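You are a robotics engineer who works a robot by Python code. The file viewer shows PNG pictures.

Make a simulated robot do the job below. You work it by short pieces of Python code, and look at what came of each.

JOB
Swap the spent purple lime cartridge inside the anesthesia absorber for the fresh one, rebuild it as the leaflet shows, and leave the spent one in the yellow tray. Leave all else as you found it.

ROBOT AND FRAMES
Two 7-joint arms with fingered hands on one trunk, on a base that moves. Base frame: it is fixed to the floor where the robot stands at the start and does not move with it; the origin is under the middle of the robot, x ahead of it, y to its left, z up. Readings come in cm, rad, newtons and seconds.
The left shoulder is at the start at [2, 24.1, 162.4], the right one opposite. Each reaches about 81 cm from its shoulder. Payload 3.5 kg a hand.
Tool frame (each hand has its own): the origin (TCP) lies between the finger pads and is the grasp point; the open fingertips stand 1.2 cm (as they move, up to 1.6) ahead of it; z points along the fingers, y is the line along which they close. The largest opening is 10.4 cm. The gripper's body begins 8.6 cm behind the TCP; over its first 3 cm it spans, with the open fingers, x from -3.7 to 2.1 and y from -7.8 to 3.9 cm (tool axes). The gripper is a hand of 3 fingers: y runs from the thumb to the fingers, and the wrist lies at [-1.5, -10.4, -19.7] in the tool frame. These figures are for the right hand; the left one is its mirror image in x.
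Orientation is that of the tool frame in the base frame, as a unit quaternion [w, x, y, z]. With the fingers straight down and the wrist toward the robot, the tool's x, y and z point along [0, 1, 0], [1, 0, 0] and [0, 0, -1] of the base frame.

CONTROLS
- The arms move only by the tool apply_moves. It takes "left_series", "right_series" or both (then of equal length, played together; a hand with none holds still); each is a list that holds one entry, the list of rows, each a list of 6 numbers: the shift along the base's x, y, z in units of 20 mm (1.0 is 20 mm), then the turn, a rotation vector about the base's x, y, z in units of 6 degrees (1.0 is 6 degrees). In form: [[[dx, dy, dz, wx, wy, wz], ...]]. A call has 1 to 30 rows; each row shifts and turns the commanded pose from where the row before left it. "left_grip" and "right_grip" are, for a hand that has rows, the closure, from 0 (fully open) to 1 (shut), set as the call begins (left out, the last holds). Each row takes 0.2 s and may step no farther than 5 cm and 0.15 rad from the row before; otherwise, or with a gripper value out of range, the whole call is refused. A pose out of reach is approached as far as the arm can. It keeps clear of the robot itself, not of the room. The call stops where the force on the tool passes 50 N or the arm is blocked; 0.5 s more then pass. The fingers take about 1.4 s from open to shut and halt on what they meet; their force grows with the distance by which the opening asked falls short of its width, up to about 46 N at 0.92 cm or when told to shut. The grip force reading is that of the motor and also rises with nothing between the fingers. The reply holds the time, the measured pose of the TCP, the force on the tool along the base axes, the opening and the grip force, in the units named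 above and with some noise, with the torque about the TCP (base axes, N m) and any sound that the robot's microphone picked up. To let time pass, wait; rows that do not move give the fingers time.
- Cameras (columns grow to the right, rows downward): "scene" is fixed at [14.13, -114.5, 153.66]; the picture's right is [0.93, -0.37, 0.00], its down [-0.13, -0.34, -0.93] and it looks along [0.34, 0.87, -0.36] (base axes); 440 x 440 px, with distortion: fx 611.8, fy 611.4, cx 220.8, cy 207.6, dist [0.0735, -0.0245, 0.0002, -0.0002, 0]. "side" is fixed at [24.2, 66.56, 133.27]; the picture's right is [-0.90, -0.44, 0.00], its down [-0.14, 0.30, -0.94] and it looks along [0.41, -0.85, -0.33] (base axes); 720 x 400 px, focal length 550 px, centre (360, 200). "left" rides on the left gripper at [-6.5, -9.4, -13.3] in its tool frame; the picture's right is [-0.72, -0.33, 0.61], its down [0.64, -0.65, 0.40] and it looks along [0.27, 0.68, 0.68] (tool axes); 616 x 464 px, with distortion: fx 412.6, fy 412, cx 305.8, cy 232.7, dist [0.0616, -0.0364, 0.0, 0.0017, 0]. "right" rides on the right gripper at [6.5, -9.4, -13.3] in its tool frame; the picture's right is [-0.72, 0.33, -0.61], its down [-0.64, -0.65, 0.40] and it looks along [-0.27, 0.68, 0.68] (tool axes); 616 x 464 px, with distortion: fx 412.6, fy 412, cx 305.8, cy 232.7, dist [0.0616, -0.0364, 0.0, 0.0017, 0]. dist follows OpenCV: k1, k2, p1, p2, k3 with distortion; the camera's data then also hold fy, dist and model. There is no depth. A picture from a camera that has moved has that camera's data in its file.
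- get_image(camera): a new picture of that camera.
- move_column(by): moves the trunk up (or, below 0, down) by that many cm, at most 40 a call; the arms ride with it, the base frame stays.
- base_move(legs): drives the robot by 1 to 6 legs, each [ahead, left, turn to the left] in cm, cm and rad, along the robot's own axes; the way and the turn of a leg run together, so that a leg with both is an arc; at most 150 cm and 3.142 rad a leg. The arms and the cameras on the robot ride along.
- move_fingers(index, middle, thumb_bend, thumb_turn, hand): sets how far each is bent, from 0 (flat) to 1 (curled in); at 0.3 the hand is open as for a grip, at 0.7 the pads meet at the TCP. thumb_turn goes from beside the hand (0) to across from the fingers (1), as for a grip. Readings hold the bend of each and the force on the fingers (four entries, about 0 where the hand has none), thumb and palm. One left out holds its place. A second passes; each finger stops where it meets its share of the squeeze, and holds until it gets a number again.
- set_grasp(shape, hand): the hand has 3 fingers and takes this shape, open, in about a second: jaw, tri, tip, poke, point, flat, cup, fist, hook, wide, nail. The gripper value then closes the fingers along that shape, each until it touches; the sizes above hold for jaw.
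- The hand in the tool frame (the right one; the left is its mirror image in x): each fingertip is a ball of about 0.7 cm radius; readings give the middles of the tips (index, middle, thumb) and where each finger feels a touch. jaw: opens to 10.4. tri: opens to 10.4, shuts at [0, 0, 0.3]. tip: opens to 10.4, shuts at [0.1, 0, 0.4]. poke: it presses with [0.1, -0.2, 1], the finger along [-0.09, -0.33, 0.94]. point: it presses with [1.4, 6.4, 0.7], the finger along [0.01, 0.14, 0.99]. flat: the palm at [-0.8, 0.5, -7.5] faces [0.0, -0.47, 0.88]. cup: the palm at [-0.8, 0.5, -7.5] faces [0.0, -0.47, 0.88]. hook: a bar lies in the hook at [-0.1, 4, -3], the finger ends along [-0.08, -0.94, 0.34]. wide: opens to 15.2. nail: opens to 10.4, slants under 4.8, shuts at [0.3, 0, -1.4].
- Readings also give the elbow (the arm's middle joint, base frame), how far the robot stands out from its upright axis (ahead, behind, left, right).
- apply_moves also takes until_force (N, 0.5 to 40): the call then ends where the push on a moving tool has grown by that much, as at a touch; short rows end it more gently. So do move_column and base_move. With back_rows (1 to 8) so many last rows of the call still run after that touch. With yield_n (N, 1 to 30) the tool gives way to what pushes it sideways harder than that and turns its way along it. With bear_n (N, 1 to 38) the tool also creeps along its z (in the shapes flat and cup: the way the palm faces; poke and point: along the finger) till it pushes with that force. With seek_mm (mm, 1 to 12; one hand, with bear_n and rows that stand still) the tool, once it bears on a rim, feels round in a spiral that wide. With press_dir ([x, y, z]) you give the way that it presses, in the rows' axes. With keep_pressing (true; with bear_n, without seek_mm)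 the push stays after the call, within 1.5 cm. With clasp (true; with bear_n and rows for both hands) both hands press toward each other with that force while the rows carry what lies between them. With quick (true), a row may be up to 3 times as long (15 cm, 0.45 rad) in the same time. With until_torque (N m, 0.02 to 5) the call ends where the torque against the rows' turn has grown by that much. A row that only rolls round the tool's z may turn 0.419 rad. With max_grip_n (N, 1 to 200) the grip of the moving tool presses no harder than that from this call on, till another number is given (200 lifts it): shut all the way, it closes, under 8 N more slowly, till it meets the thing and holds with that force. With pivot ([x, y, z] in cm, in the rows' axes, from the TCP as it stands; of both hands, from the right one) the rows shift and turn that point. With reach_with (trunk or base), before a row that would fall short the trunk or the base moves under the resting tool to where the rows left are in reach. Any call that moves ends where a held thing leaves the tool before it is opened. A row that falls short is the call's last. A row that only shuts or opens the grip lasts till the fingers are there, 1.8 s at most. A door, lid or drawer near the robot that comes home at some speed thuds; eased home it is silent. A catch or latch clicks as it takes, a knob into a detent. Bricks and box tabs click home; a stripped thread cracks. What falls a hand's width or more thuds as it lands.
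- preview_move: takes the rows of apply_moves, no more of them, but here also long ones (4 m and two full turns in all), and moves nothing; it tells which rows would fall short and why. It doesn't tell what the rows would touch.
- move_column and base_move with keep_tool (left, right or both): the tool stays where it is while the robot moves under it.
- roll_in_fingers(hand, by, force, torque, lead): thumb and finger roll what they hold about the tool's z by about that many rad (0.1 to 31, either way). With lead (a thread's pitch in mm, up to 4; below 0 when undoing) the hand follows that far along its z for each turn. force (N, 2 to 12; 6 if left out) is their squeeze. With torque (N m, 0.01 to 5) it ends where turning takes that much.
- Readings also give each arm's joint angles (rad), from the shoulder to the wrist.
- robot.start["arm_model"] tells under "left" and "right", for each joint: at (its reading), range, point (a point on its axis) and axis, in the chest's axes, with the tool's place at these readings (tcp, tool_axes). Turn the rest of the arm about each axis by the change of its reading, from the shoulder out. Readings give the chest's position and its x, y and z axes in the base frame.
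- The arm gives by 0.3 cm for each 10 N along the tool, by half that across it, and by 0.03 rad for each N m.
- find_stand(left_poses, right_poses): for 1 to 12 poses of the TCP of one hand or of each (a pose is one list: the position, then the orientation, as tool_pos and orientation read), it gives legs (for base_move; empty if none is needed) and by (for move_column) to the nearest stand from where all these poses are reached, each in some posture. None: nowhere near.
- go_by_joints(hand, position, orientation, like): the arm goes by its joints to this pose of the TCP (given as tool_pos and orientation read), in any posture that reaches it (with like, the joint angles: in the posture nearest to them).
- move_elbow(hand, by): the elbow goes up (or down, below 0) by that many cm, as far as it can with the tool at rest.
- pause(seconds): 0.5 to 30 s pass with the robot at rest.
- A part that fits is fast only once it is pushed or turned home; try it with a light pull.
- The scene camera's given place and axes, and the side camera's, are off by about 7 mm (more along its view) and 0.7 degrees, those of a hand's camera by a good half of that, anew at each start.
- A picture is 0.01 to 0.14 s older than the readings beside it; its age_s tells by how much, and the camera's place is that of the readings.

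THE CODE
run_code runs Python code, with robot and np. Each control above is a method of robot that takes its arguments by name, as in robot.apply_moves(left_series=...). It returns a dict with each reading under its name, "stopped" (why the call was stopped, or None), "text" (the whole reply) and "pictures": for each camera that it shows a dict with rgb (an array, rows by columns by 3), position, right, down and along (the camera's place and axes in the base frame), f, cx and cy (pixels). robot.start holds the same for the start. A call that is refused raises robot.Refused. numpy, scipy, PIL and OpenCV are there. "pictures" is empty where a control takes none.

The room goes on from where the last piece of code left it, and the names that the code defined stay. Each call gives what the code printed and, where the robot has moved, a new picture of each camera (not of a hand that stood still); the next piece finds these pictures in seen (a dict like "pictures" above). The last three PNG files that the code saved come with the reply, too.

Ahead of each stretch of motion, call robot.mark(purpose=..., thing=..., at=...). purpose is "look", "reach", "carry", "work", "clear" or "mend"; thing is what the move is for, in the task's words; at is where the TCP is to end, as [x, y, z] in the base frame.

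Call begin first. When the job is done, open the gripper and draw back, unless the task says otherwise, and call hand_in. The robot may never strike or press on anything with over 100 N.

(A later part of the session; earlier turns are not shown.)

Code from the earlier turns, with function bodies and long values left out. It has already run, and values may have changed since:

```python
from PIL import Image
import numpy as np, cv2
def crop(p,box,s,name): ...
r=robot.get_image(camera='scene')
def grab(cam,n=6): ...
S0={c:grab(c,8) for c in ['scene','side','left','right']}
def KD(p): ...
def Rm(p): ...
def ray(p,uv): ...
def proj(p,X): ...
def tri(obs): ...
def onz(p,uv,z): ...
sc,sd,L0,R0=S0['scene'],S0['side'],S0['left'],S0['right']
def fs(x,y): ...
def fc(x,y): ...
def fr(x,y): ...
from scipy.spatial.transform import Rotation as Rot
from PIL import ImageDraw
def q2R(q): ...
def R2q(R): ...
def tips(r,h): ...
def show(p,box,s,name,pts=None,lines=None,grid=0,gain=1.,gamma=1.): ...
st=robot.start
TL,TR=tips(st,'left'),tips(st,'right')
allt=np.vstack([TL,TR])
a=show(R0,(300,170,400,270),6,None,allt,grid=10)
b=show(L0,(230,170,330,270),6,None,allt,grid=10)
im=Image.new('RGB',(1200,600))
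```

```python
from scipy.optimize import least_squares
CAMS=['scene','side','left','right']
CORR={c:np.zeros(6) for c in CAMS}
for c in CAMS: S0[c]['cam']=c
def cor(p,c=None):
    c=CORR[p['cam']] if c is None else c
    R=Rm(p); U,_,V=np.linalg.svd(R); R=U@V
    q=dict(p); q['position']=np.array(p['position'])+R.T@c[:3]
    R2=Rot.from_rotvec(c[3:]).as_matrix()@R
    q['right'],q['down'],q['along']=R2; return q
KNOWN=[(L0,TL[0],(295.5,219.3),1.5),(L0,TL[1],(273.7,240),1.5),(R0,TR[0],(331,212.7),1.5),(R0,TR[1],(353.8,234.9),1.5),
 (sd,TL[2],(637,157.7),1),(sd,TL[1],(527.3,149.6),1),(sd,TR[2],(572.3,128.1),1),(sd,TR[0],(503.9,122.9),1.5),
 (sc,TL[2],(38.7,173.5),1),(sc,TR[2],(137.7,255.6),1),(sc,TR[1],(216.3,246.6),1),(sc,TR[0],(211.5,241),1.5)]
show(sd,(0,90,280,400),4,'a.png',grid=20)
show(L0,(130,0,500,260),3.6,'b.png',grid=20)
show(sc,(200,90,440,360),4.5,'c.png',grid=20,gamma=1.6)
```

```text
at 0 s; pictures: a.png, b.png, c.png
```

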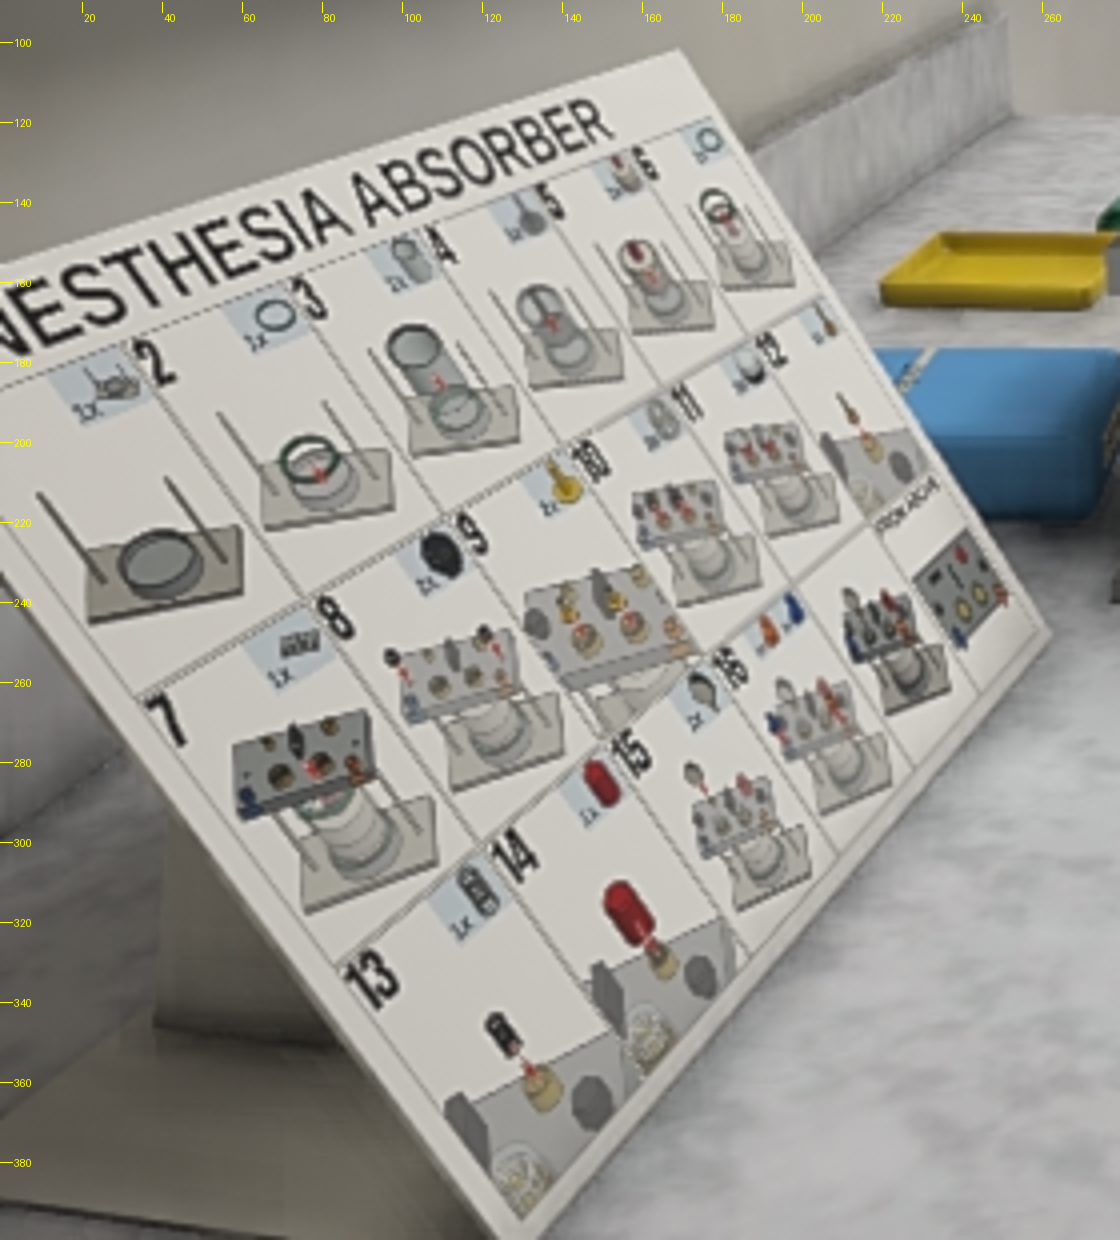

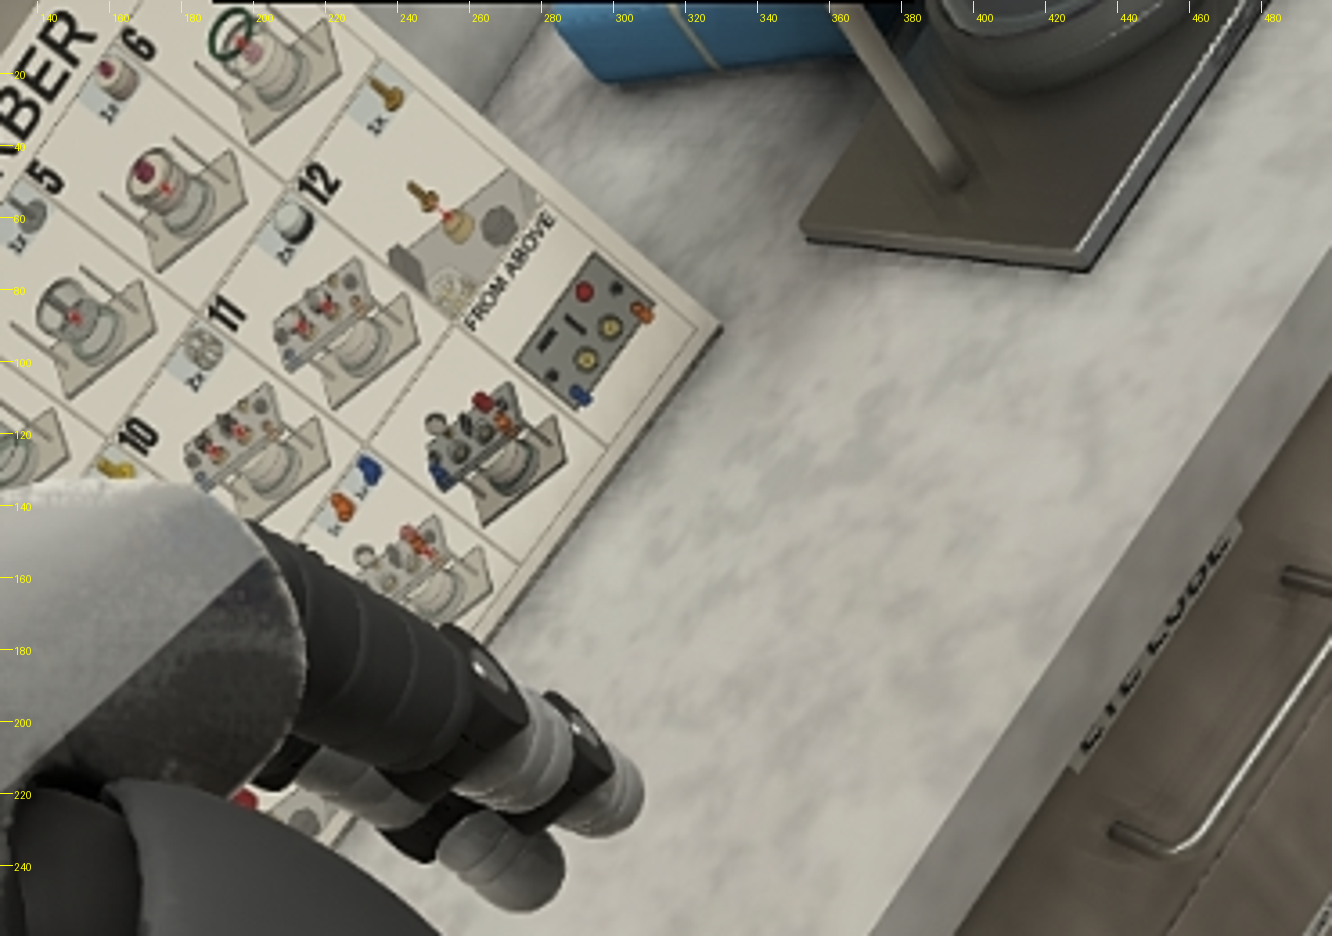

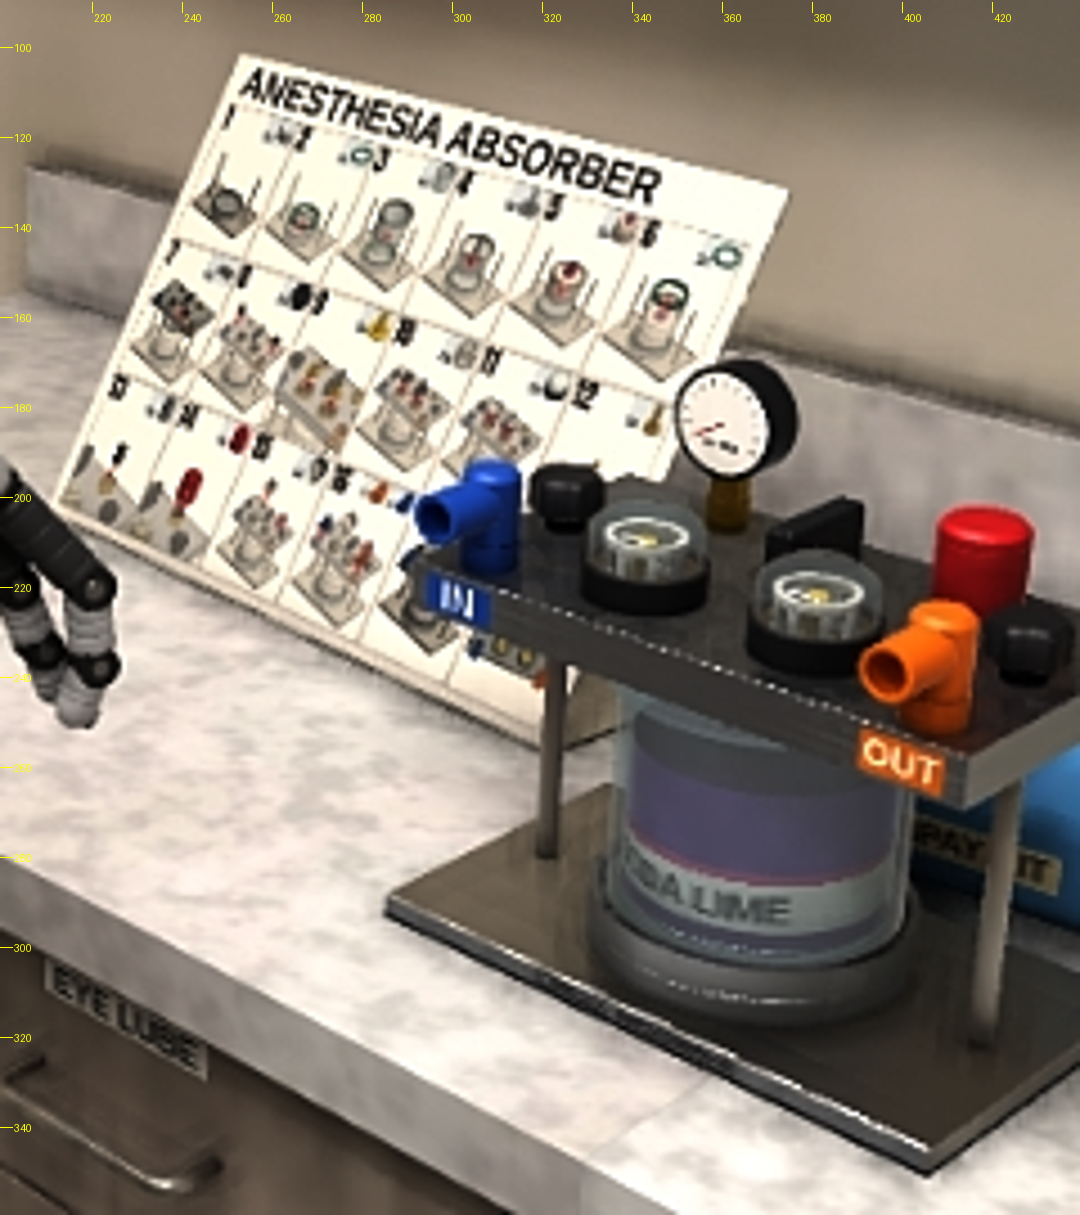

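```python
def fl(x,y): return (130+x/3.6-.5,y/3.6-.5)
def fa(x,y): return (x/4-.5,90+y/4-.5)
OBS={
'leafTR':[(sc,fc(790,190)),(sd,fa(680,48))],
'leafBR':[(sd,fa(1053,633)),(L0,fl(722,326))],
'bFLb':[(L0,fl(1090,272)),(sc,fc(386,917)),(sd,fs(972,948)),(R0,fr(42,345))],
'bBLb':[(L0,fl(806,240)),(sd,fs(468,935))],
'bBLt':[(sc,fc(610,783)),(L0,fl(800,220)),(sd,fs(470,903)),(R0,fr(170,5))],
'bFLt':[(L0,fl(1077,252)),(R0,fr(58,322)),(sc,fc(390,897)),(sd,fs(970,915))],
'bFRt':[(sc,fc(927,1150)),(sd,fs(1024,647)),(R0,fr(785,738))],
'rodL':[(sc,fc(547,853)),(sd,fs(730,872)),(R0,fr(202,190)),(L0,fl(950,172))],
'rodR':[(sc,fc(983,1040)),(R0,fr(742,540))],
'p14':[(sc,fc(188,487)),(sd,fa(630,912))],
'p5':[(sc,fc(570,272)),(sd,fa(633,253)),(L0,fl(145,173))],
'p12':[(sc,fc(654,422)),(sd,fa(828,323)),(L0,fl(390,97))],
'p16o':[(sc,fc(377,491)),(sd,fa(769,630)),(L0,fl(342,507))],
'p16b':[(sc,fc(404,502)),(sd,fa(793,608)),(L0,fl(369,470))],
'pred':[(sd,fa(961,555)),(L0,fl(584,291))],
'eye':[(sc,fc(207,1081)),(L0,fl(1242,532))],
'nutL':[(sc,fc(568,474)),(sd,fs(716,308))],
'nutR':[(sc,fc(1030,615)),(sd,fs(806,176))],
'red':[(sc,fc(985,522)),(sd,fs(660,163))],
'orange':[(sc,fc(945,612)),(sd,fs(958,131)),(R0,fr(1222,255))],
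'blue':[(sc,fc(492,470)),(sd,fs(900,250))],
'hFL':[(sc,fc(418,562)),(sd,fs(955,408))],
'hFR':[(sc,fc(967,762)),(sd,fs(1012,238)),(R0,fr(1155,443))],
'hFRb':[(sc,fc(964,808)),(R0,fr(1098,495))],
'handleF':[(sc,fc(772,532)),(sd,fs(778,226))],
'stud':[(sd,fs(565,540)),(R0,fr(957,470))],
'ospout':[(sc,fc(882,672)),(R0,fr(1202,372)),(sd,fs(1059,167))],
'gauge':[(sc,fc(722,424)),(sd,fs(607,196))],
}
SAMEZ=[('bFLb','bBLb'),('bBLt','bFLt'),('bFLt','bFRt'),('rodL','bFLt'),('rodR','rodL'),('nutL','nutR'),('orange','blue'),('hFL','hFR')]
SAMEXY=[('rodL','nutL'),('rodR','nutR'),('hFR','hFRb')]
PT={}
def BA(verbose=True):
    names=list(OBS)
    X0=[PT[n] if n in PT else tri([(cor(p),uv) for p,uv in OBS[n]])[0] for n in names]
    x0=np.concatenate([CORR[c] for c in CAMS]+X0)
    pics={id(p):p for n in names for p,_ in OBS[n]}; pics.update({id(k[0]):k[0] for k in KNOWN})
    def res(x):
        C={c:x[6*i:6*i+6] for i,c in enumerate(CAMS)}
        X={n:x[24+3*i:27+3*i] for i,n in enumerate(names)}
        cp={k:cor(p,C[p['cam']]) for k,p in pics.items()}
        r=[]
        for c in CAMS:
            s=1 if c in('scene','side') else .55
            r+=list(C[c][:3]/(np.array([.4,.4,.7])*s))+list(C[c][3:]/(.008*s))
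        for p,Xk,uv,s in KNOWN: r+=list((proj(cp[id(p)],Xk)[0]-uv)/s)
        for n in names:
            for p,uv in OBS[n]: r+=list((proj(cp[id(p)],X[n])[0]-uv)/p.get('sig',.8))
        for a,b in SAMEZ: r.append((X[a][2]-X[b][2])/.1)
        for a,b in SAMEXY: r+=list((X[a][:2]-X[b][:2])/.1)
        return np.array(r)
    s=least_squares(res,x0,loss='soft_l1',f_scale=1.5,x_scale='jac')
    x=s.x
    for i,c in enumerate(CAMS): CORR[c]=x[6*i:6*i+6]
    for i,n in enumerate(names): PT[n]=x[24+3*i:27+3*i]
    if verbose:
        for c in CAMS: print(c,CORR[c][:3],np.degrees(CORR[c][3:]))
        for n in names: print(n,PT[n],[np.round(proj(cor(p),PT[n])[0]-uv,1).tolist() for p,uv in OBS[n]])
        print([np.round(proj(cor(p),Xk)[0]-uv,1).tolist() for p,Xk,uv,s in KNOWN])
BA()
```

```text
scene [-0.28  0.13  1.28] [ 0.45  0.35 -0.51]
side [-0.04 -0.32 -0.1 ] [ 0.11 -0.06  0.02]
left [-0.29  0.13 -0.42] [0.05 0.21 0.02]
right [-0.45  0.3   0.31] [0.32 0.07 0.18]
leafTR [ 93.93  -3.08 118.45] [[-0.0, 0.0], [-0.0, -0.0]]
leafBR [79.35 -6.95 92.6 ] [[0.3, 0.7], [-0.4, -0.5]]
bFLb [ 65.08 -17.98  92.14] [[-0.3, -0.3], [-0.2, -0.4], [-0.2, 0.1], [-0.2, 0.5]]
bBLb [ 79.8  -12.08  92.15] [[0.3, 0.3], [-0.3, -0.3]]
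bBLt [ 79.82 -12.39  93.15] [[-0.2, 0.2], [0.1, 0.0], [0.0, -0.4], [0.1, -0.2]]
bFLt [ 65.14 -18.02  93.19] [[-0.0, -0.5], [0.1, -0.0], [-0.5, -0.6], [-0.0, 0.3]]
bFRt [ 74.79 -42.82  93.16] [[-0.0, 0.0], [0.1, -0.4], [-0.0, -0.1]]
rodL [ 73.51 -17.49  93.41] [[0.2, -0.6], [-0.7, -0.2], [-0.0, 0.6], [1.4, 1.3]]
rodR [ 81.28 -37.7   93.43] [[-0.2, -0.1], [-0.3, 0.0]]
p14 [73.5  23.57 96.74] [[-0.0, 0.0], [-0.0, -0.0]]
p5 [ 87.82   6.6  112.47] [[0.2, -0.0], [0.1, 0.0], [-0.1, 0.1]]
p12 [ 87.16  -2.94 107.25] [[-0.3, 0.5], [-0.1, 0.1], [-0.2, -0.3]]
p16o [ 79.07  10.63 100.09] [[0.2, 0.3], [0.1, -0.1], [-0.2, 0.2]]
p16b [ 79.68   8.66 100.07] [[0.2, 0.3], [0.1, -0.1], [-0.2, 0.1]]
pred [81.47 -3.51 97.45] [[-0.1, -0.2], [0.1, 0.2]]
eye [ 57.36 -15.97  84.27] [[-0.1, 0.1], [-0.1, -0.1]]
nutL [ 73.48 -17.51 111.65] [[0.1, -0.2], [-0.4, -0.0]]
nutR [ 81.25 -37.66 111.67] [[0.4, 0.4], [0.0, -0.1]]
red [ 83.74 -31.62 112.9 ] [[-0.0, 0.0], [-0.0, -0.0]]
orange [ 75.92 -39.27 113.35] [[-0.1, 0.2], [0.0, 0.4], [0.3, -0.2]]
blue [ 68.38 -19.91 113.37] [[0.1, -0.1], [0.1, 0.3]]
hFL [ 65.86 -18.49 109.12] [[0.1, -0.1], [0.1, 0.4]]
hFR [ 75.15 -42.25 109.1 ] [[0.2, -1.1], [0.1, -0.0], [0.1, 0.9]]
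hFRb [ 75.13 -42.32 107.03] [[-0.2, 0.5], [-0.1, -0.8]]
handleF [ 76.81 -27.54 112.05] [[-0.0, 0.1], [-0.0, -0.1]]
stud [ 96.73 -44.58  93.96] [[0.1, 0.2], [0.1, -0.1]]
ospout [ 72.49 -40.51 112.19] [[0.1, -0.2], [-0.1, 0.1], [0.1, 0.1]]
gauge [ 78.96 -20.5  114.06] [[-0.0, 0.0], [-0.0, -0.0]]
[[-0.3, 0.5], [-0.1, -0.2], [0.0, 0.6], [-0.7, -0.8], [-0.2, -0.5], [0.3, -0.2], [0.6, -0.1], [0.1, 0.3], [0.6, 0.1], [-0.2, 0.3], [-0.4, 0.1], [-0.2, 0.8]]
at 0 s; pictures: none, as the robot has not moved
```

```python
TH=0.370; O=np.array([77.38,-27.59,0.])
RW=Rot.from_euler('z',TH).as_matrix()
def W(a,b,z): return O+RW@np.array([a,b,z],float)
def toW(X): return (np.array(X,float)-O)@RW
ZC=92.1
for n in PT: print(n,toW(PT[n]))
csc,csd,cL0,cR0=[cor(p) for p in (sc,sd,L0,R0)]
print('edge',[toW(onz(csd,uv,ZC)) for uv in [(407.5,390),(408.5,121)]],[toW(onz(csc,uv,ZC)) for uv in [(44,198),(200,281),(328,347)]])
print('tray rim',[toW(onz(csd,fs(*uv),ZC+2)) for uv in [(120,457),(208,378),(480,378),(432,462)]])
print('tray bottom',[toW(onz(csd,fs(*uv),ZC)) for uv in [(125,490),(432,494)]])
print('blue bottom',[toW(onz(csd,fs(*uv),ZC)) for uv in [(280,808),(430,808)]])
print('rack',[toW(onz(csd,fs(*uv),ZC+.4)) for uv in [(470,603),(590,603),(545,478)]],[toW(onz(cR0,fr(*uv),ZC+.4)) for uv in [(875,512),(872,400),(1005,603)]])
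print('green',[toW(onz(csd,fs(*uv),ZC+1)) for uv in [(460,362),(550,278)]])
print('back',[toW(onz(csd,fs(*uv),ZC)) for uv in [(320,205),(30,410)]])
print('fresh',[toW(onz(cL0,(40+x/6-.5,310+y/6-.5),ZC)) for x,y in [(790,450),(740,660),(630,775),(740,330)]],[toW(onz(csc,uv,ZC)) for uv in [(130,200),(141,204.5),(166,200)]])
print('robot',toW([0,0,0]))
def ortho(p,z,ar,br,s=10,name=None):
    a=np.arange(ar[1],ar[0],-1/s); b=np.arange(br[1],br[0],-1/s)
    A,B=np.meshgrid(a,b,indexing='ij')
    X=O+np.stack([A,B,np.full_like(A,z)],-1).reshape(-1,3)@RW.T
    c=(X-p['position'])@Rm(p).T
    K,D=KD(p); x=c[:,0]/c[:,2]; y=c[:,1]/c[:,2]; r2=x*x+y*y; k=1+D[0]*r2+D[1]*r2*r2
    u=K[0,0]*(x*k+2*D[2]*x*y+D[3]*(r2+2*x*x))+K[0,2]; v=K[1,1]*(y*k+D[2]*(r2+2*y*y)+2*D[3]*x*y)+K[1,2]
    bad=(c[:,2]<=0)|(r2>1.5); u[bad]=-9; 
    im=cv2.remap(p['rgb'],u.reshape(A.shape).astype(np.float32),v.reshape(A.shape).astype(np.float32),cv2.INTER_CUBIC)
    im=Image.fromarray(im); d=ImageDraw.Draw(im); g=10 if s<15 else (5 if s<30 else (2 if s<60 else 1))
    for aa in np.arange(np.ceil(ar[0]/g)*g,ar[1],g):
        y=(ar[1]-aa)*s; d.line([0,y,10,y],fill=(255,0,0)); d.text((12,y-5),'%g'%aa,fill=(255,0,0))
        for bb in np.arange(np.ceil(br[0]/g)*g,br[1],g):
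            x=(br[1]-bb)*s; d.line([x-2,y,x+2,y],fill=(255,0,0)); d.line([x,y-2,x,y+2],fill=(255,0,0))
    for bb in np.arange(np.ceil(br[0]/g)*g,br[1],g):
        x=(br[1]-bb)*s; d.line([x,0,x,10],fill=(255,0,0)); d.text((x+2,10),'%g'%bb,fill=(255,0,0))
    if name: im.save(name)
    return im
ortho(csd,ZC,(-25,50),(-80,80),8,'a.png');ortho(cL0,ZC,(-25,50),(-60,100),8,'b.png');ortho(cR0,ZC,(-25,50),(-100,60),8,'c.png')
```

```text
leafTR [ 24.3   16.86 118.45]
leafBR [ 9.3  18.53 92.6 ]
bFLb [-7.99 13.41 92.14]
bBLb [ 7.87 13.58 92.15]
bBLt [ 7.77 13.29 93.15]
bFLt [-7.95 13.35 93.19]
bFRt [ -7.92 -13.26  93.16]
rodL [ 0.05 10.81 93.41]
rodR [ -0.02 -10.83  93.43]
p14 [14.89 49.1  96.74]
p5 [ 22.1   28.1  112.47]
p12 [ 18.03  19.45 107.25]
p16o [ 15.4   35.02 100.09]
p16b [ 15.25  32.96 100.07]
pred [12.52 20.97 97.45]
eye [-14.47  18.07  84.27]
nutL [  0.    10.81 111.65]
nutR [ -0.03 -10.79 111.67]
red [  4.47  -6.06 112.9 ]
orange [ -5.58 -10.36 113.35]
blue [ -5.61  10.42 113.37]
hFL [ -7.45  12.64 109.12]
hFR [ -7.38 -12.86 109.1 ]
hFRb [ -7.42 -12.92 107.03]
handleF [ -0.51   0.26 112.05]
stud [ 11.89 -22.84  93.96]
ospout [ -9.23 -10.28 112.19]
gauge [  4.04   6.04 114.06]
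edge [array([-16.63,  54.48,  92.1 ]), array([ -16.76, -103.28,   92.1 ])] [array([-16.5 ,  96.65,  92.1 ]), array([-16.97,  28.95,  92.1 ]), array([-16.54,  -3.88,  92.1 ])]
tray rim [array([ 34.46, -33.66,  94.1 ]), array([ 34.9 , -48.45,  94.1 ]), array([ 21.49, -49.61,  94.1 ]), array([ 20.19, -34.03,  94.1 ])]
tray bottom [array([ 34.91, -35.21,  92.1 ]), array([ 20.71, -35.75,  92.1 ])]
blue bottom [array([16.72,  3.4 , 92.1 ]), array([11.57,  2.96, 92.1 ])]
rack [array([ 15.05, -18.65,  92.5 ]), array([ 10.19, -19.07,  92.5 ]), array([ 15.81, -37.46,  92.5 ])] [array([  7.87, -19.06,  92.5 ]), array([ 14.97, -19.17,  92.5 ]), array([  7.7 , -27.18,  92.5 ])]
green [array([ 24.21, -56.85,  93.1 ]), array([ 23.66, -77.35,  93.1 ])]
back [array([  44.08, -102.67,   92.1 ]), array([ 44.35, -49.08,  92.1 ])]
fresh [array([ 1.79, 70.55, 92.1 ]), array([-1.1 , 74.35, 92.1 ]), array([-0.04, 78.56, 92.1 ]), array([ 6.37, 70.29, 92.1 ])] [array([-0.03, 78.36, 92.1 ]), array([ 0.12, 73.36, 92.1 ]), array([ 7.19, 71.3 , 92.1 ])]
robot [-62.17  53.7    0.  ]
at 0 s; pictures: a.png, b.png, c.png
```

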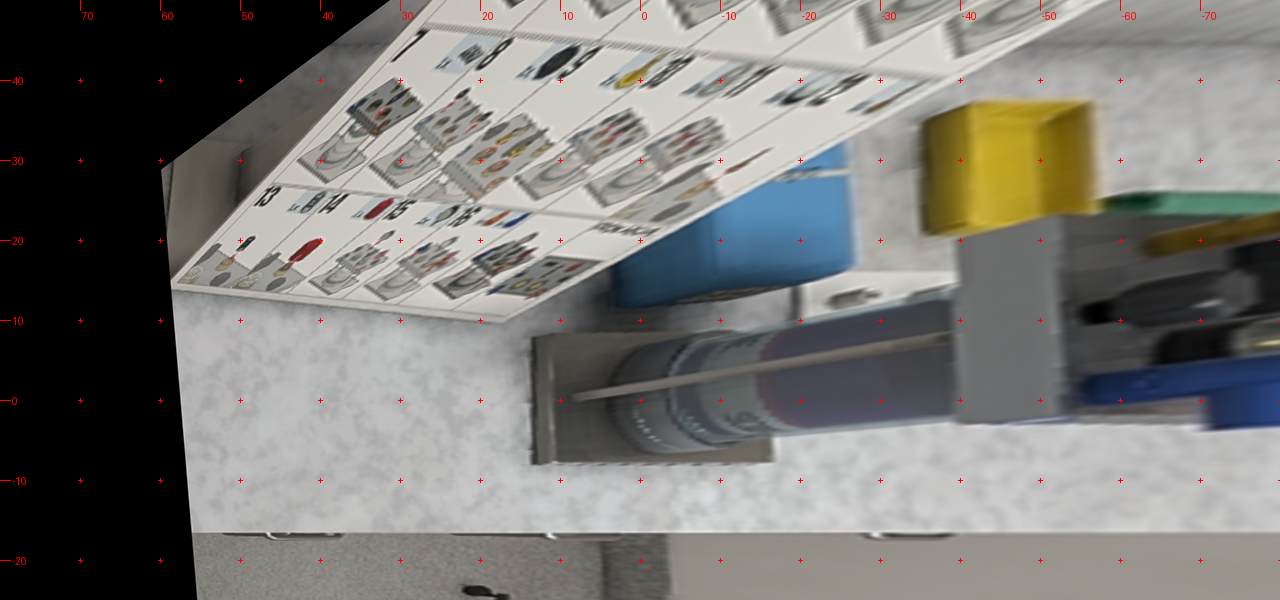

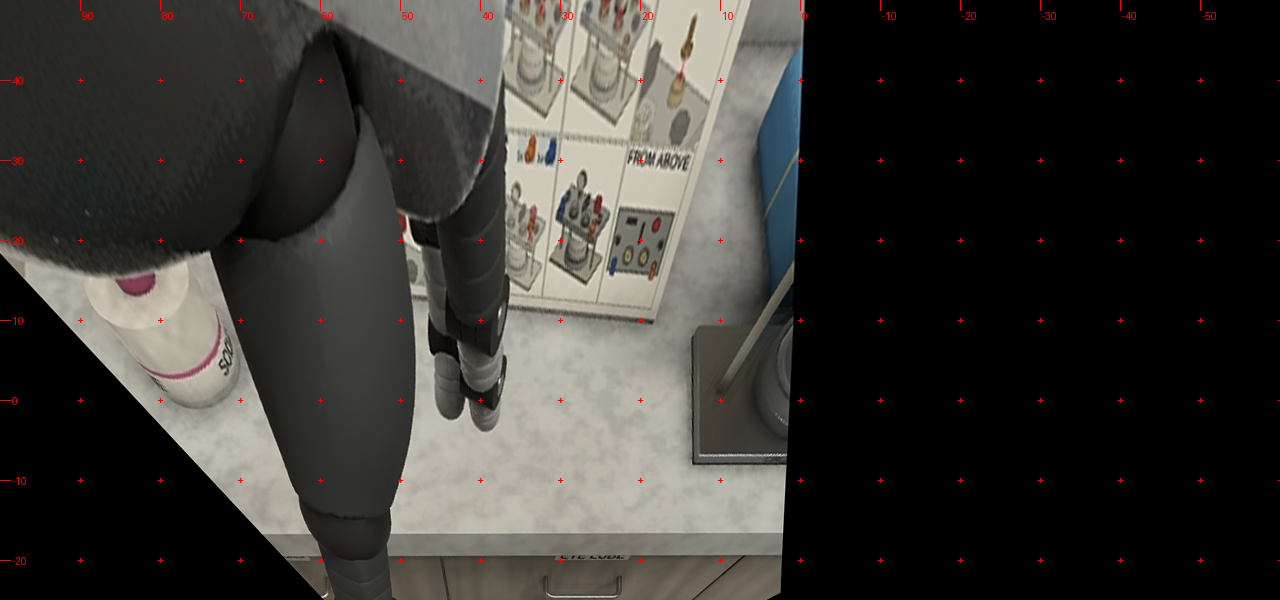

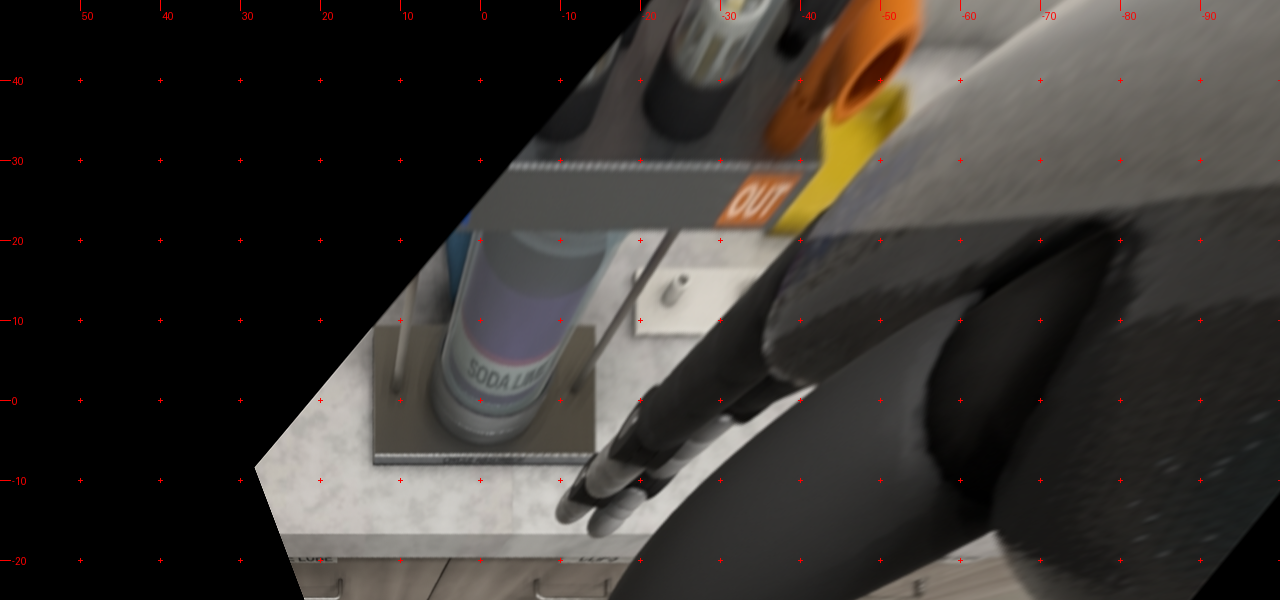

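```python
show(sc,(100,0,440,130),4,'a.png',grid=20)
def ona(p,uv,a):
    o,d=ray(p,uv); o=toW(o); d=d@RW; return o+d*(a-o[0])/d[0]
for uv in [(200,2),(300,7),(439,15)]: print([ona(csc,uv,a) for a in (46,20,12)])
print([ona(csd,(300,0),a) for a in (46,20,12)], toW(csd['position']), toW(csc['position']))
# rectify leaflet
pts=np.array([PT[n] for n in ['leafTR','leafBR','p14','p5','p12','p16o','p16b','pred']])
c=pts.mean(0); n=np.linalg.svd(pts-c)[2][2]; ex=np.cross([0,0,1],n); ex/=np.linalg.norm(ex)
if ex[1]>0: ex=-ex
ey=np.cross(n,ex); ey=ey if ey[2]<0 else -ey
def rect(p,x0,x1,y0,y1,s):
    xs=np.arange(x0,x1,1/s); ys=np.arange(y0,y1,1/s); Xs,Ys=np.meshgrid(xs,ys)
    X=PT['leafTR']+Xs[...,None]*ex+Ys[...,None]*ey
    uv=proj(p,X.reshape(-1,3)).reshape(Xs.shape+(2,)).astype(np.float32)
    return Image.fromarray(cv2.remap(p['rgb'],uv[...,0],uv[...,1],cv2.INTER_CUBIC))
rect(csd,-42,1,-1,31,30).save('b.png'); rect(cL0,-30,1,2,14,45).save('c.png')
```

```text
[array([ 46.  ,  99.66, 141.72]), array([ 20.  ,  69.65, 143.9 ]), array([ 12.  ,  60.41, 144.56])]
[array([ 46.  ,  58.03, 141.78]), array([ 20.  ,  35.99, 143.94]), array([ 12.  ,  29.21, 144.61])]
[array([ 46.  ,  17.13, 141.37]), array([ 20.  ,   2.91, 143.61]), array([ 12.  ,  -1.46, 144.3 ])]
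[array([  46.  , -221.26,  137.1 ]), array([ 20.  , -82.46, 135.62]), array([ 12.  , -39.76, 135.17])] [-15.49 107.   133.6 ] [-89.82 -57.12 153.08]
at 0 s; pictures: a.png, b.png, c.png
```

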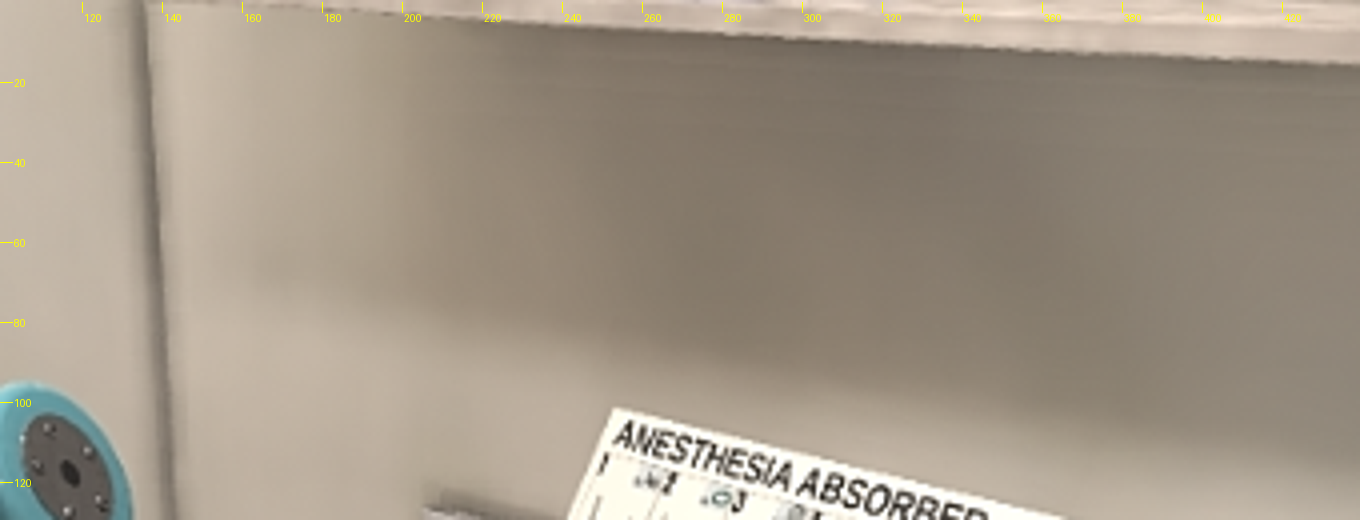

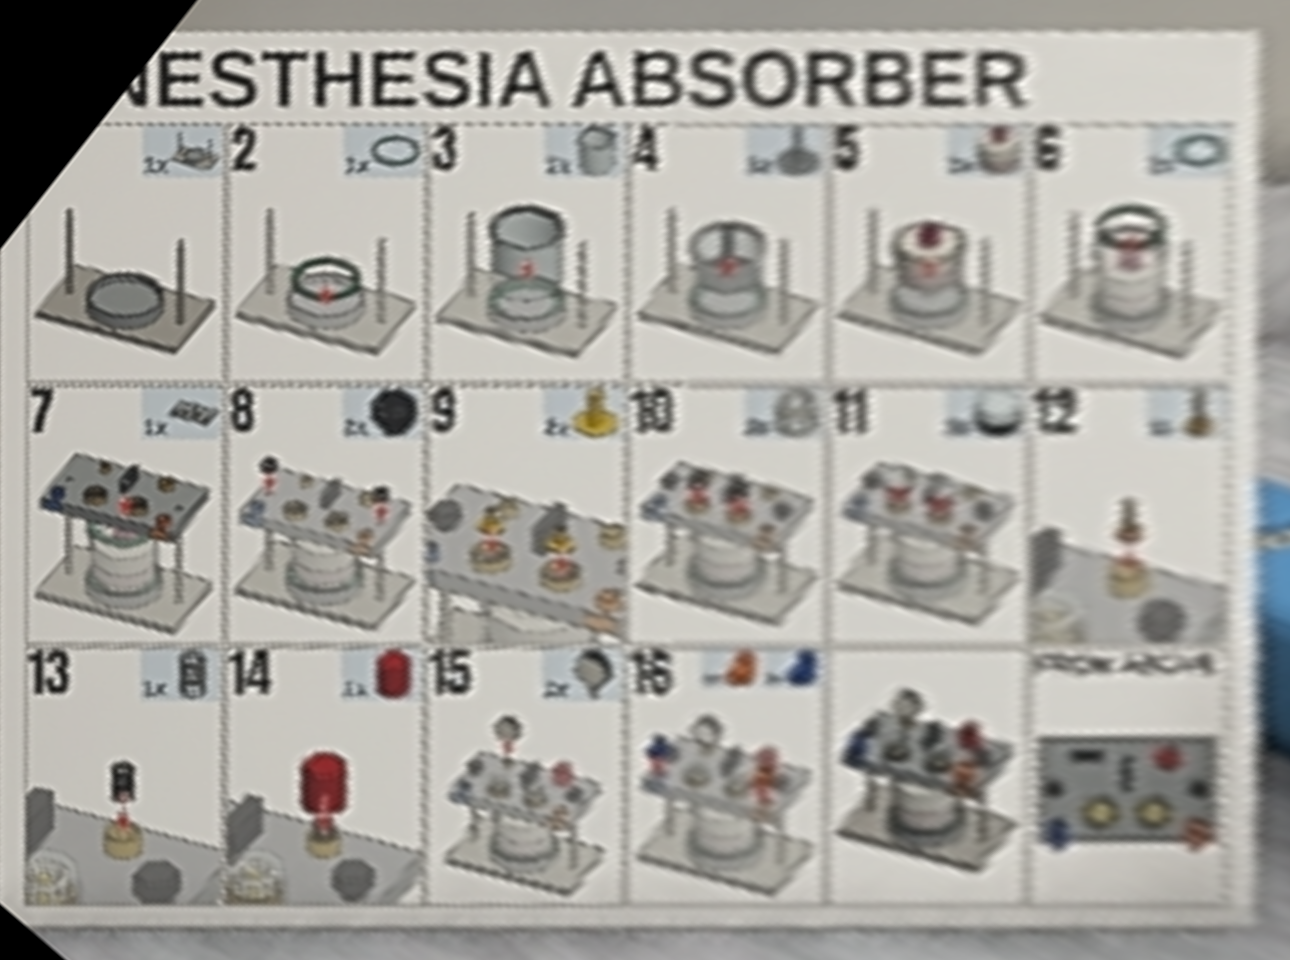

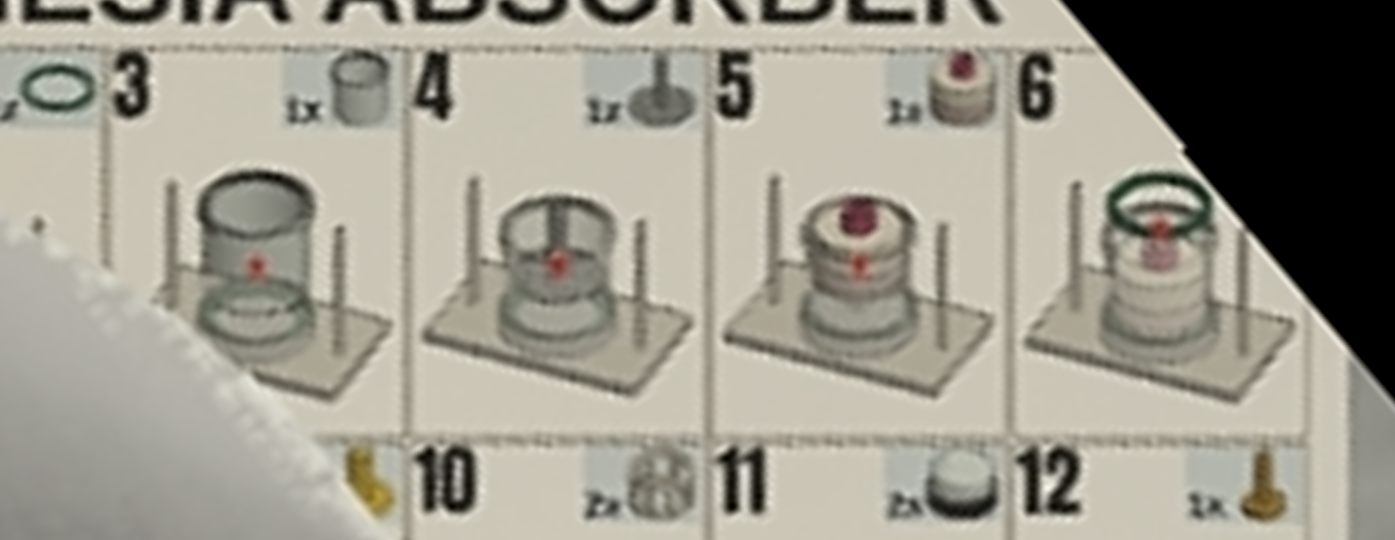

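```python
def oriR(yaw,tilt=0):
    t=TH+np.radians(yaw); y=np.array([np.cos(t),np.sin(t),0]); z=np.array([0,0,-1.]); x=np.cross(y,z)
    R=np.array([x,y,z]).T
    return R@Rot.from_euler('x',np.radians(tilt)).as_matrix()
def pose(a,b,z,yaw,tilt=0): return [float(v) for v in list(W(a,b,z))+list(R2q(oriR(yaw,tilt)))]
print(R2q(oriR(-np.degrees(TH))))
print('cart base',toW(onz(csd,(640,358),8)),toW(onz(csd,(660,395),8)),'cart top',[toW(onz(csd,(642,125),z)) for z in (85,95,105,115)],[toW(onz(csd,(719,175),z)) for z in (85,95,105,115)])
print('iv',toW(onz(csd,(492,265),5)))
def fstand(l=None,r=None):
    kw={}
    if l: kw['left_poses']=l
    if r: kw['right_poses']=r
    s=robot.find_stand(**kw); return s
s=fstand([pose(0,10.8,110.7,-75),pose(0,0,106,0),pose(0,0,122,0)],[pose(0,-10.8,110.7,75),pose(2,0,111,90),pose(2,0,118,90),pose(0,0,106,30)]); print(s)
print(fstand(None,[pose(27.5,-41.5,102,0),pose(27.5,-41.5,108,0)]))
print(fstand([pose(3.8,75,101,20)],None))
print(fstand([pose(0,10.8,110.7,-75)],[pose(27.5,-41.5,102,0),pose(0,-10.8,110.7,75),pose(2,0,111,90),pose(0,0,120,0)]))
```

```text
[0.   0.71 0.71 0.  ]
cart base [-106.75  -77.81    8.  ] [-105.25  -56.58    8.  ] cart top [array([-118.41, -139.15,   85.  ]), array([-97.24, -88.5 ,  95.  ]), array([-76.06, -37.86, 105.  ]), array([-54.89,  12.78, 115.  ])] [array([-111.79,  -62.93,   85.  ]), array([-91.98, -27.97,  95.  ]), array([-72.16,   7.  , 105.  ]), array([-52.35,  41.96, 115.  ])]
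iv [ -63.3  -160.04    5.  ]
{'stopped': None, 'text': 'legs: [[37.5, -37.5, 0.0], [0.0, 0.0, 0.262]]\nby: -20.0', 'legs': [[37.5, -37.5, 0.0], [0.0, 0.0, 0.262]], 'by': -20.0, 'pictures': {}}
{'stopped': None, 'text': 'legs: [[45.0, -60.0, 0.0], [0.0, 0.0, 1.047]]\nby: -20.0', 'legs': [[45.0, -60.0, 0.0], [0.0, 0.0, 1.047]], 'by': -20.0, 'pictures': {}}
{'stopped': None, 'text': 'legs: []\nby: -30.0', 'legs': [], 'by': -30.0, 'pictures': {}}
{'stopped': None, 'text': 'legs: [[37.5, -37.5, 0.0], [0.0, 0.0, 0.524]]\nby: -50.0', 'legs': [[37.5, -37.5, 0.0], [0.0, 0.0, 0.524]], 'by': -50.0, 'pictures': {}}
at 0 s; pictures: scene, side
```

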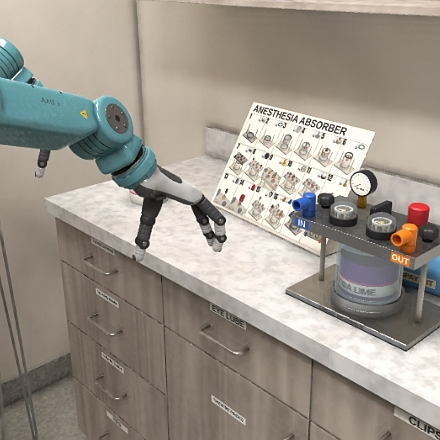

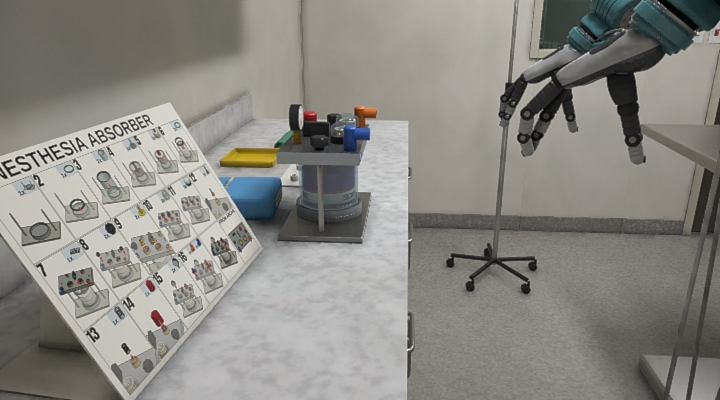

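```python
LAST={}
def rep(r,hands=('left','right'),full=False):
    LAST.update({k:v for k,v in r.items() if k!='pictures'})
    if full: print(r['text']); return r
    print('t',r.get('clock'),'stopped:',r['stopped'])
    for h in hands:
        if h+'_tool_pos' not in r: continue
        R=q2R(r[h+'_orientation']); y=R[:,1]@RW; z=R[:,2]@RW
        print(' ',h,'W',toW(r[h+'_tool_pos']),'yaw %.1f'%np.degrees(np.arctan2(y[1],y[0])),'z',z,'F',np.array(r[h+'_force'])@RW,'M',np.array(r[h+'_moment'])@RW,'gap',r[h+'_finger_gap'],'grip',r[h+'_grip_force'],'ff',r[h+'_finger forces'],'q',r[h+'_joint angles'],'elb',toW(r[h+'_elbow']))
    ex=[l for l in r['text'].split('\n') if l.split(':')[0] not in r or l.startswith('sound')]
    if ex: print('  EXTRA',ex)
    ex={k:v for k,v in r.items() if k not in robot.start}
    if ex: print('  KEYS',ex)
    return r
def body(r=None):
    r=r or LAST
    print('chest',toW(r['chest position']),r['chest axes'],'out',r['stands out'],'travel',r['trunk travel left (down, up)'],'base',toW(list(r['robot x, y, heading'][:2])+[0]),np.degrees(r['robot x, y, heading'][2]-TH))
def mark(p,t,at): robot.mark(purpose=p,thing=t,at=[float(v) for v in at])
mark('reach','the two black nuts on the absorber head',W(0,-10.8,118))
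r=rep(robot.move_column(by=-18,keep_tool='both')); body()
```

```text
t 0.5 stopped: None
  left W [-36.12  42.43 117.83] yaw -21.2 z [-0. -0. -1.] F [-0.64  0.57 -0.5 ] M [0.   0.   0.01] gap 10.33 grip 0.1 ff [0.0, 0.0, 0.1, 0.0, 0.0, 0.0] q [0.122, 0.14, -1.131, 1.93, -0.414, -1.571, 1.093] elb [-46.56  75.33 132.94]
  right W [-38.94   8.22 113.98] yaw -21.2 z [ 0. -0. -1.] F [0. 0. 0.] M [-0.01  0.01  0.03] gap 10.34 grip 0.1 ff [0.2, 0.1, 0.0, 0.1, 0.0, 0.1] q [0.058, 0.99, -0.663, 1.815, 0.305, -0.752, 0.887] elb [-74.39   6.61 144.51]
  KEYS {'left hand out of reach, approached as far as the arm can': 'row 1'}
chest [-62.13  53.77 162.44] [[1.0, 0.0, -0.0003], [0.0, 1.0, 0.0], [0.0003, 0.0, 1.0]] out [45.8, 24.0, 32.4, 55.9] travel [-71.8, 3.6] base [-62.05  53.94   0.  ] -20.91295952227505
at 0 s; pictures: scene, side
```

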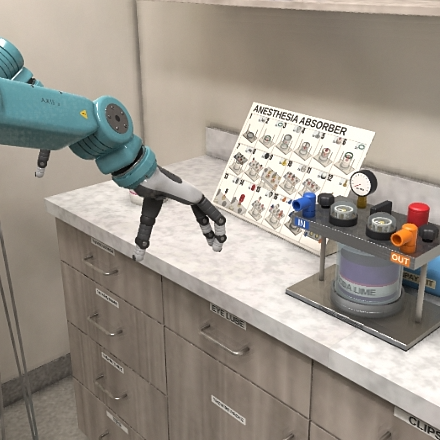

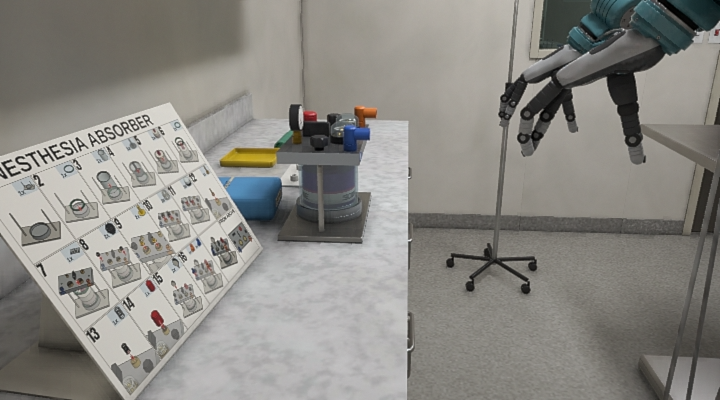

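```python
def standW(s):
    if not s.get('legs') and s.get('by') is None: return s['text']
    x,y,h=LAST['robot x, y, heading']
    for l in s['legs']:
        x+=np.cos(h)*l[0]-np.sin(h)*l[1]; y+=np.sin(h)*l[0]+np.cos(h)*l[1]; h+=l[2]
    return toW([x,y,0])[:2],round(np.degrees(h-TH),1),s['by']
for a in (15,27.5,38):
    print(a,standW(fstand(None,[pose(a,-41.5,102,0)])))
AM=robot.start['arm_model']
def FK(h,q):
    m=AM[h]; R=np.eye(3); t=np.zeros(3); pts=[]
    for i in range(7):
        ax=np.array(m['axis'][i]); p=np.array(m['point'][i]); pts.append(R@p+t)
        Ri=Rot.from_rotvec(ax/np.linalg.norm(ax)*(q[i]-m['at'][i])).as_matrix()
        t=t+R@(p-Ri@p); R=R@Ri
    return R@np.array(m['tcp'])+t,R@np.array(m['tool_axes']).T,np.array(pts)
def IK(h,Pw,Rw,chest,head,q0,pitch=0):
    Rc=Rot.from_euler('z',head).as_matrix()@Rot.from_euler('y',pitch).as_matrix(); p=Rc.T@(np.array(Pw)-chest); R=Rc.T@Rw
    rg=np.array(AM[h]['range']); mid=rg.mean(1); half=(rg[:,1]-rg[:,0])/2
    def f(q):
        t,Rq,_=FK(h,q); return np.r_[t-p,20*Rot.from_matrix(Rq@R.T).as_rotvec(),.05*((q-mid)/half)**3,.02*(q-q0)]
    s=least_squares(f,np.clip(q0,rg[:,0]+1e-3,rg[:,1]-1e-3),bounds=(rg[:,0],rg[:,1]))
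    return s.x,np.linalg.norm(s.fun[:6]),toW(FK(h,s.x)[2][3]@Rc.T+chest)
for zc in (162.4,145):
  for h,(a,b,z,yaw) in [('right',(0,-10.8,110.7,75)),('right',(0,-10.8,120,75)),('left',(0,10.8,110.7,-75)),('left',(2,0,111,-90)),('left',(2,0,120,-90)),('left',(-3,33,97,-90)),('right',(0,0,105,30)),('right',(0,0,120,30))]:
    q,e,el=IK(h,W(a,b,z),oriR(yaw),W(-48,0,zc),TH,np.array(AM[h]['at']))
    print(zc,h,(a,b,z,yaw),q,round(e,2),el)
```

```text
15 (array([-40.41,   5.52]), np.float64(-5.9), -50.0)
27.5 (array([-41.44, -18.17]), np.float64(9.1), -50.0)
38 (array([-39.78, -34.86]), np.float64(39.1), -50.0)
162.4 right (0, -10.8, 110.7, 75) [ 0.65  0.23 -0.74  0.87  1.22 -0.99 -1.21] 0.0 [-26.36 -29.2  139.91]
162.4 right (0, -10.8, 120, 75) [ 0.71  0.41 -0.83  1.26  1.23 -1.11 -0.87] 0.0 [-25.99 -34.16 142.02]
162.4 left (0, 10.8, 110.7, -75) [ 0.61  0.19 -0.59  0.86  1.09 -1.05 -1.24] 0.0 [-26.95  28.05 139.19]
162.4 left (2, 0, 111, -90) [ 0.91 -0.18 -0.56  0.2   1.11 -0.97 -1.63] 1.49 [-21.32  17.1  146.27]
162.4 left (2, 0, 120, -90) [ 0.87 -0.01 -0.75  0.74  1.15 -1.21 -1.23] 0.0 [-21.53  21.92 144.67]
162.4 left (-3, 33, 97, -90) [ 0.69  0.35 -0.93  0.2   1.83 -0.93 -2.27] 6.09 [-26.21  32.14 140.94]
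162.4 right (0, 0, 105, 30) [ 0.64  0.01 -1.15  0.75  0.37 -0.51  0.43] 0.0 [-27.13 -21.69 138.81]
162.4 right (0, 0, 120, 30) [ 0.71  0.23 -1.09  1.44  0.41 -1.05  0.53] 0.0 [-25.56 -28.54 140.49]
145 right (0, -10.8, 110.7, 75) [ 0.83  0.5  -0.86  1.46  1.29 -1.22 -0.69] 0.0 [-24.51 -36.6  127.72]
145 right (0, -10.8, 120, 75) [ 1.01  0.55 -0.89  1.57  1.4  -1.33 -0.53] 0.0 [-22.36 -38.04 132.22]
145 left (0, 10.8, 110.7, -75) [ 0.75  0.43 -0.71  1.46  1.19 -1.32 -0.72] 0.0 [-25.23  34.94 125.82]
145 left (2, 0, 111, -90) [ 0.94  0.1  -0.81  1.03  1.22 -1.34 -0.98] 0.0 [-20.36  24.95 128.9 ]
145 left (2, 0, 120, -90) [ 1.09  0.15 -0.84  1.16  1.32 -1.45 -0.81] 0.0 [-18.38  26.43 132.78]
145 left (-3, 33, 97, -90) [ 0.65  0.51 -0.37  0.74  1.28 -1.48 -1.83] 0.0 [-27.52  37.77 125.31]
145 right (0, 0, 105, 30) [ 0.74  0.25 -1.09  1.51  0.44 -1.11  0.54] 0.0 [-24.87 -29.06 123.87]
145 right (0, 0, 120, 30) [ 1.1   0.33 -1.15  1.74  0.73 -1.38  0.7 ] 0.0 [-19.32 -31.24 132.58]
at 0 s; pictures: scene, side
```

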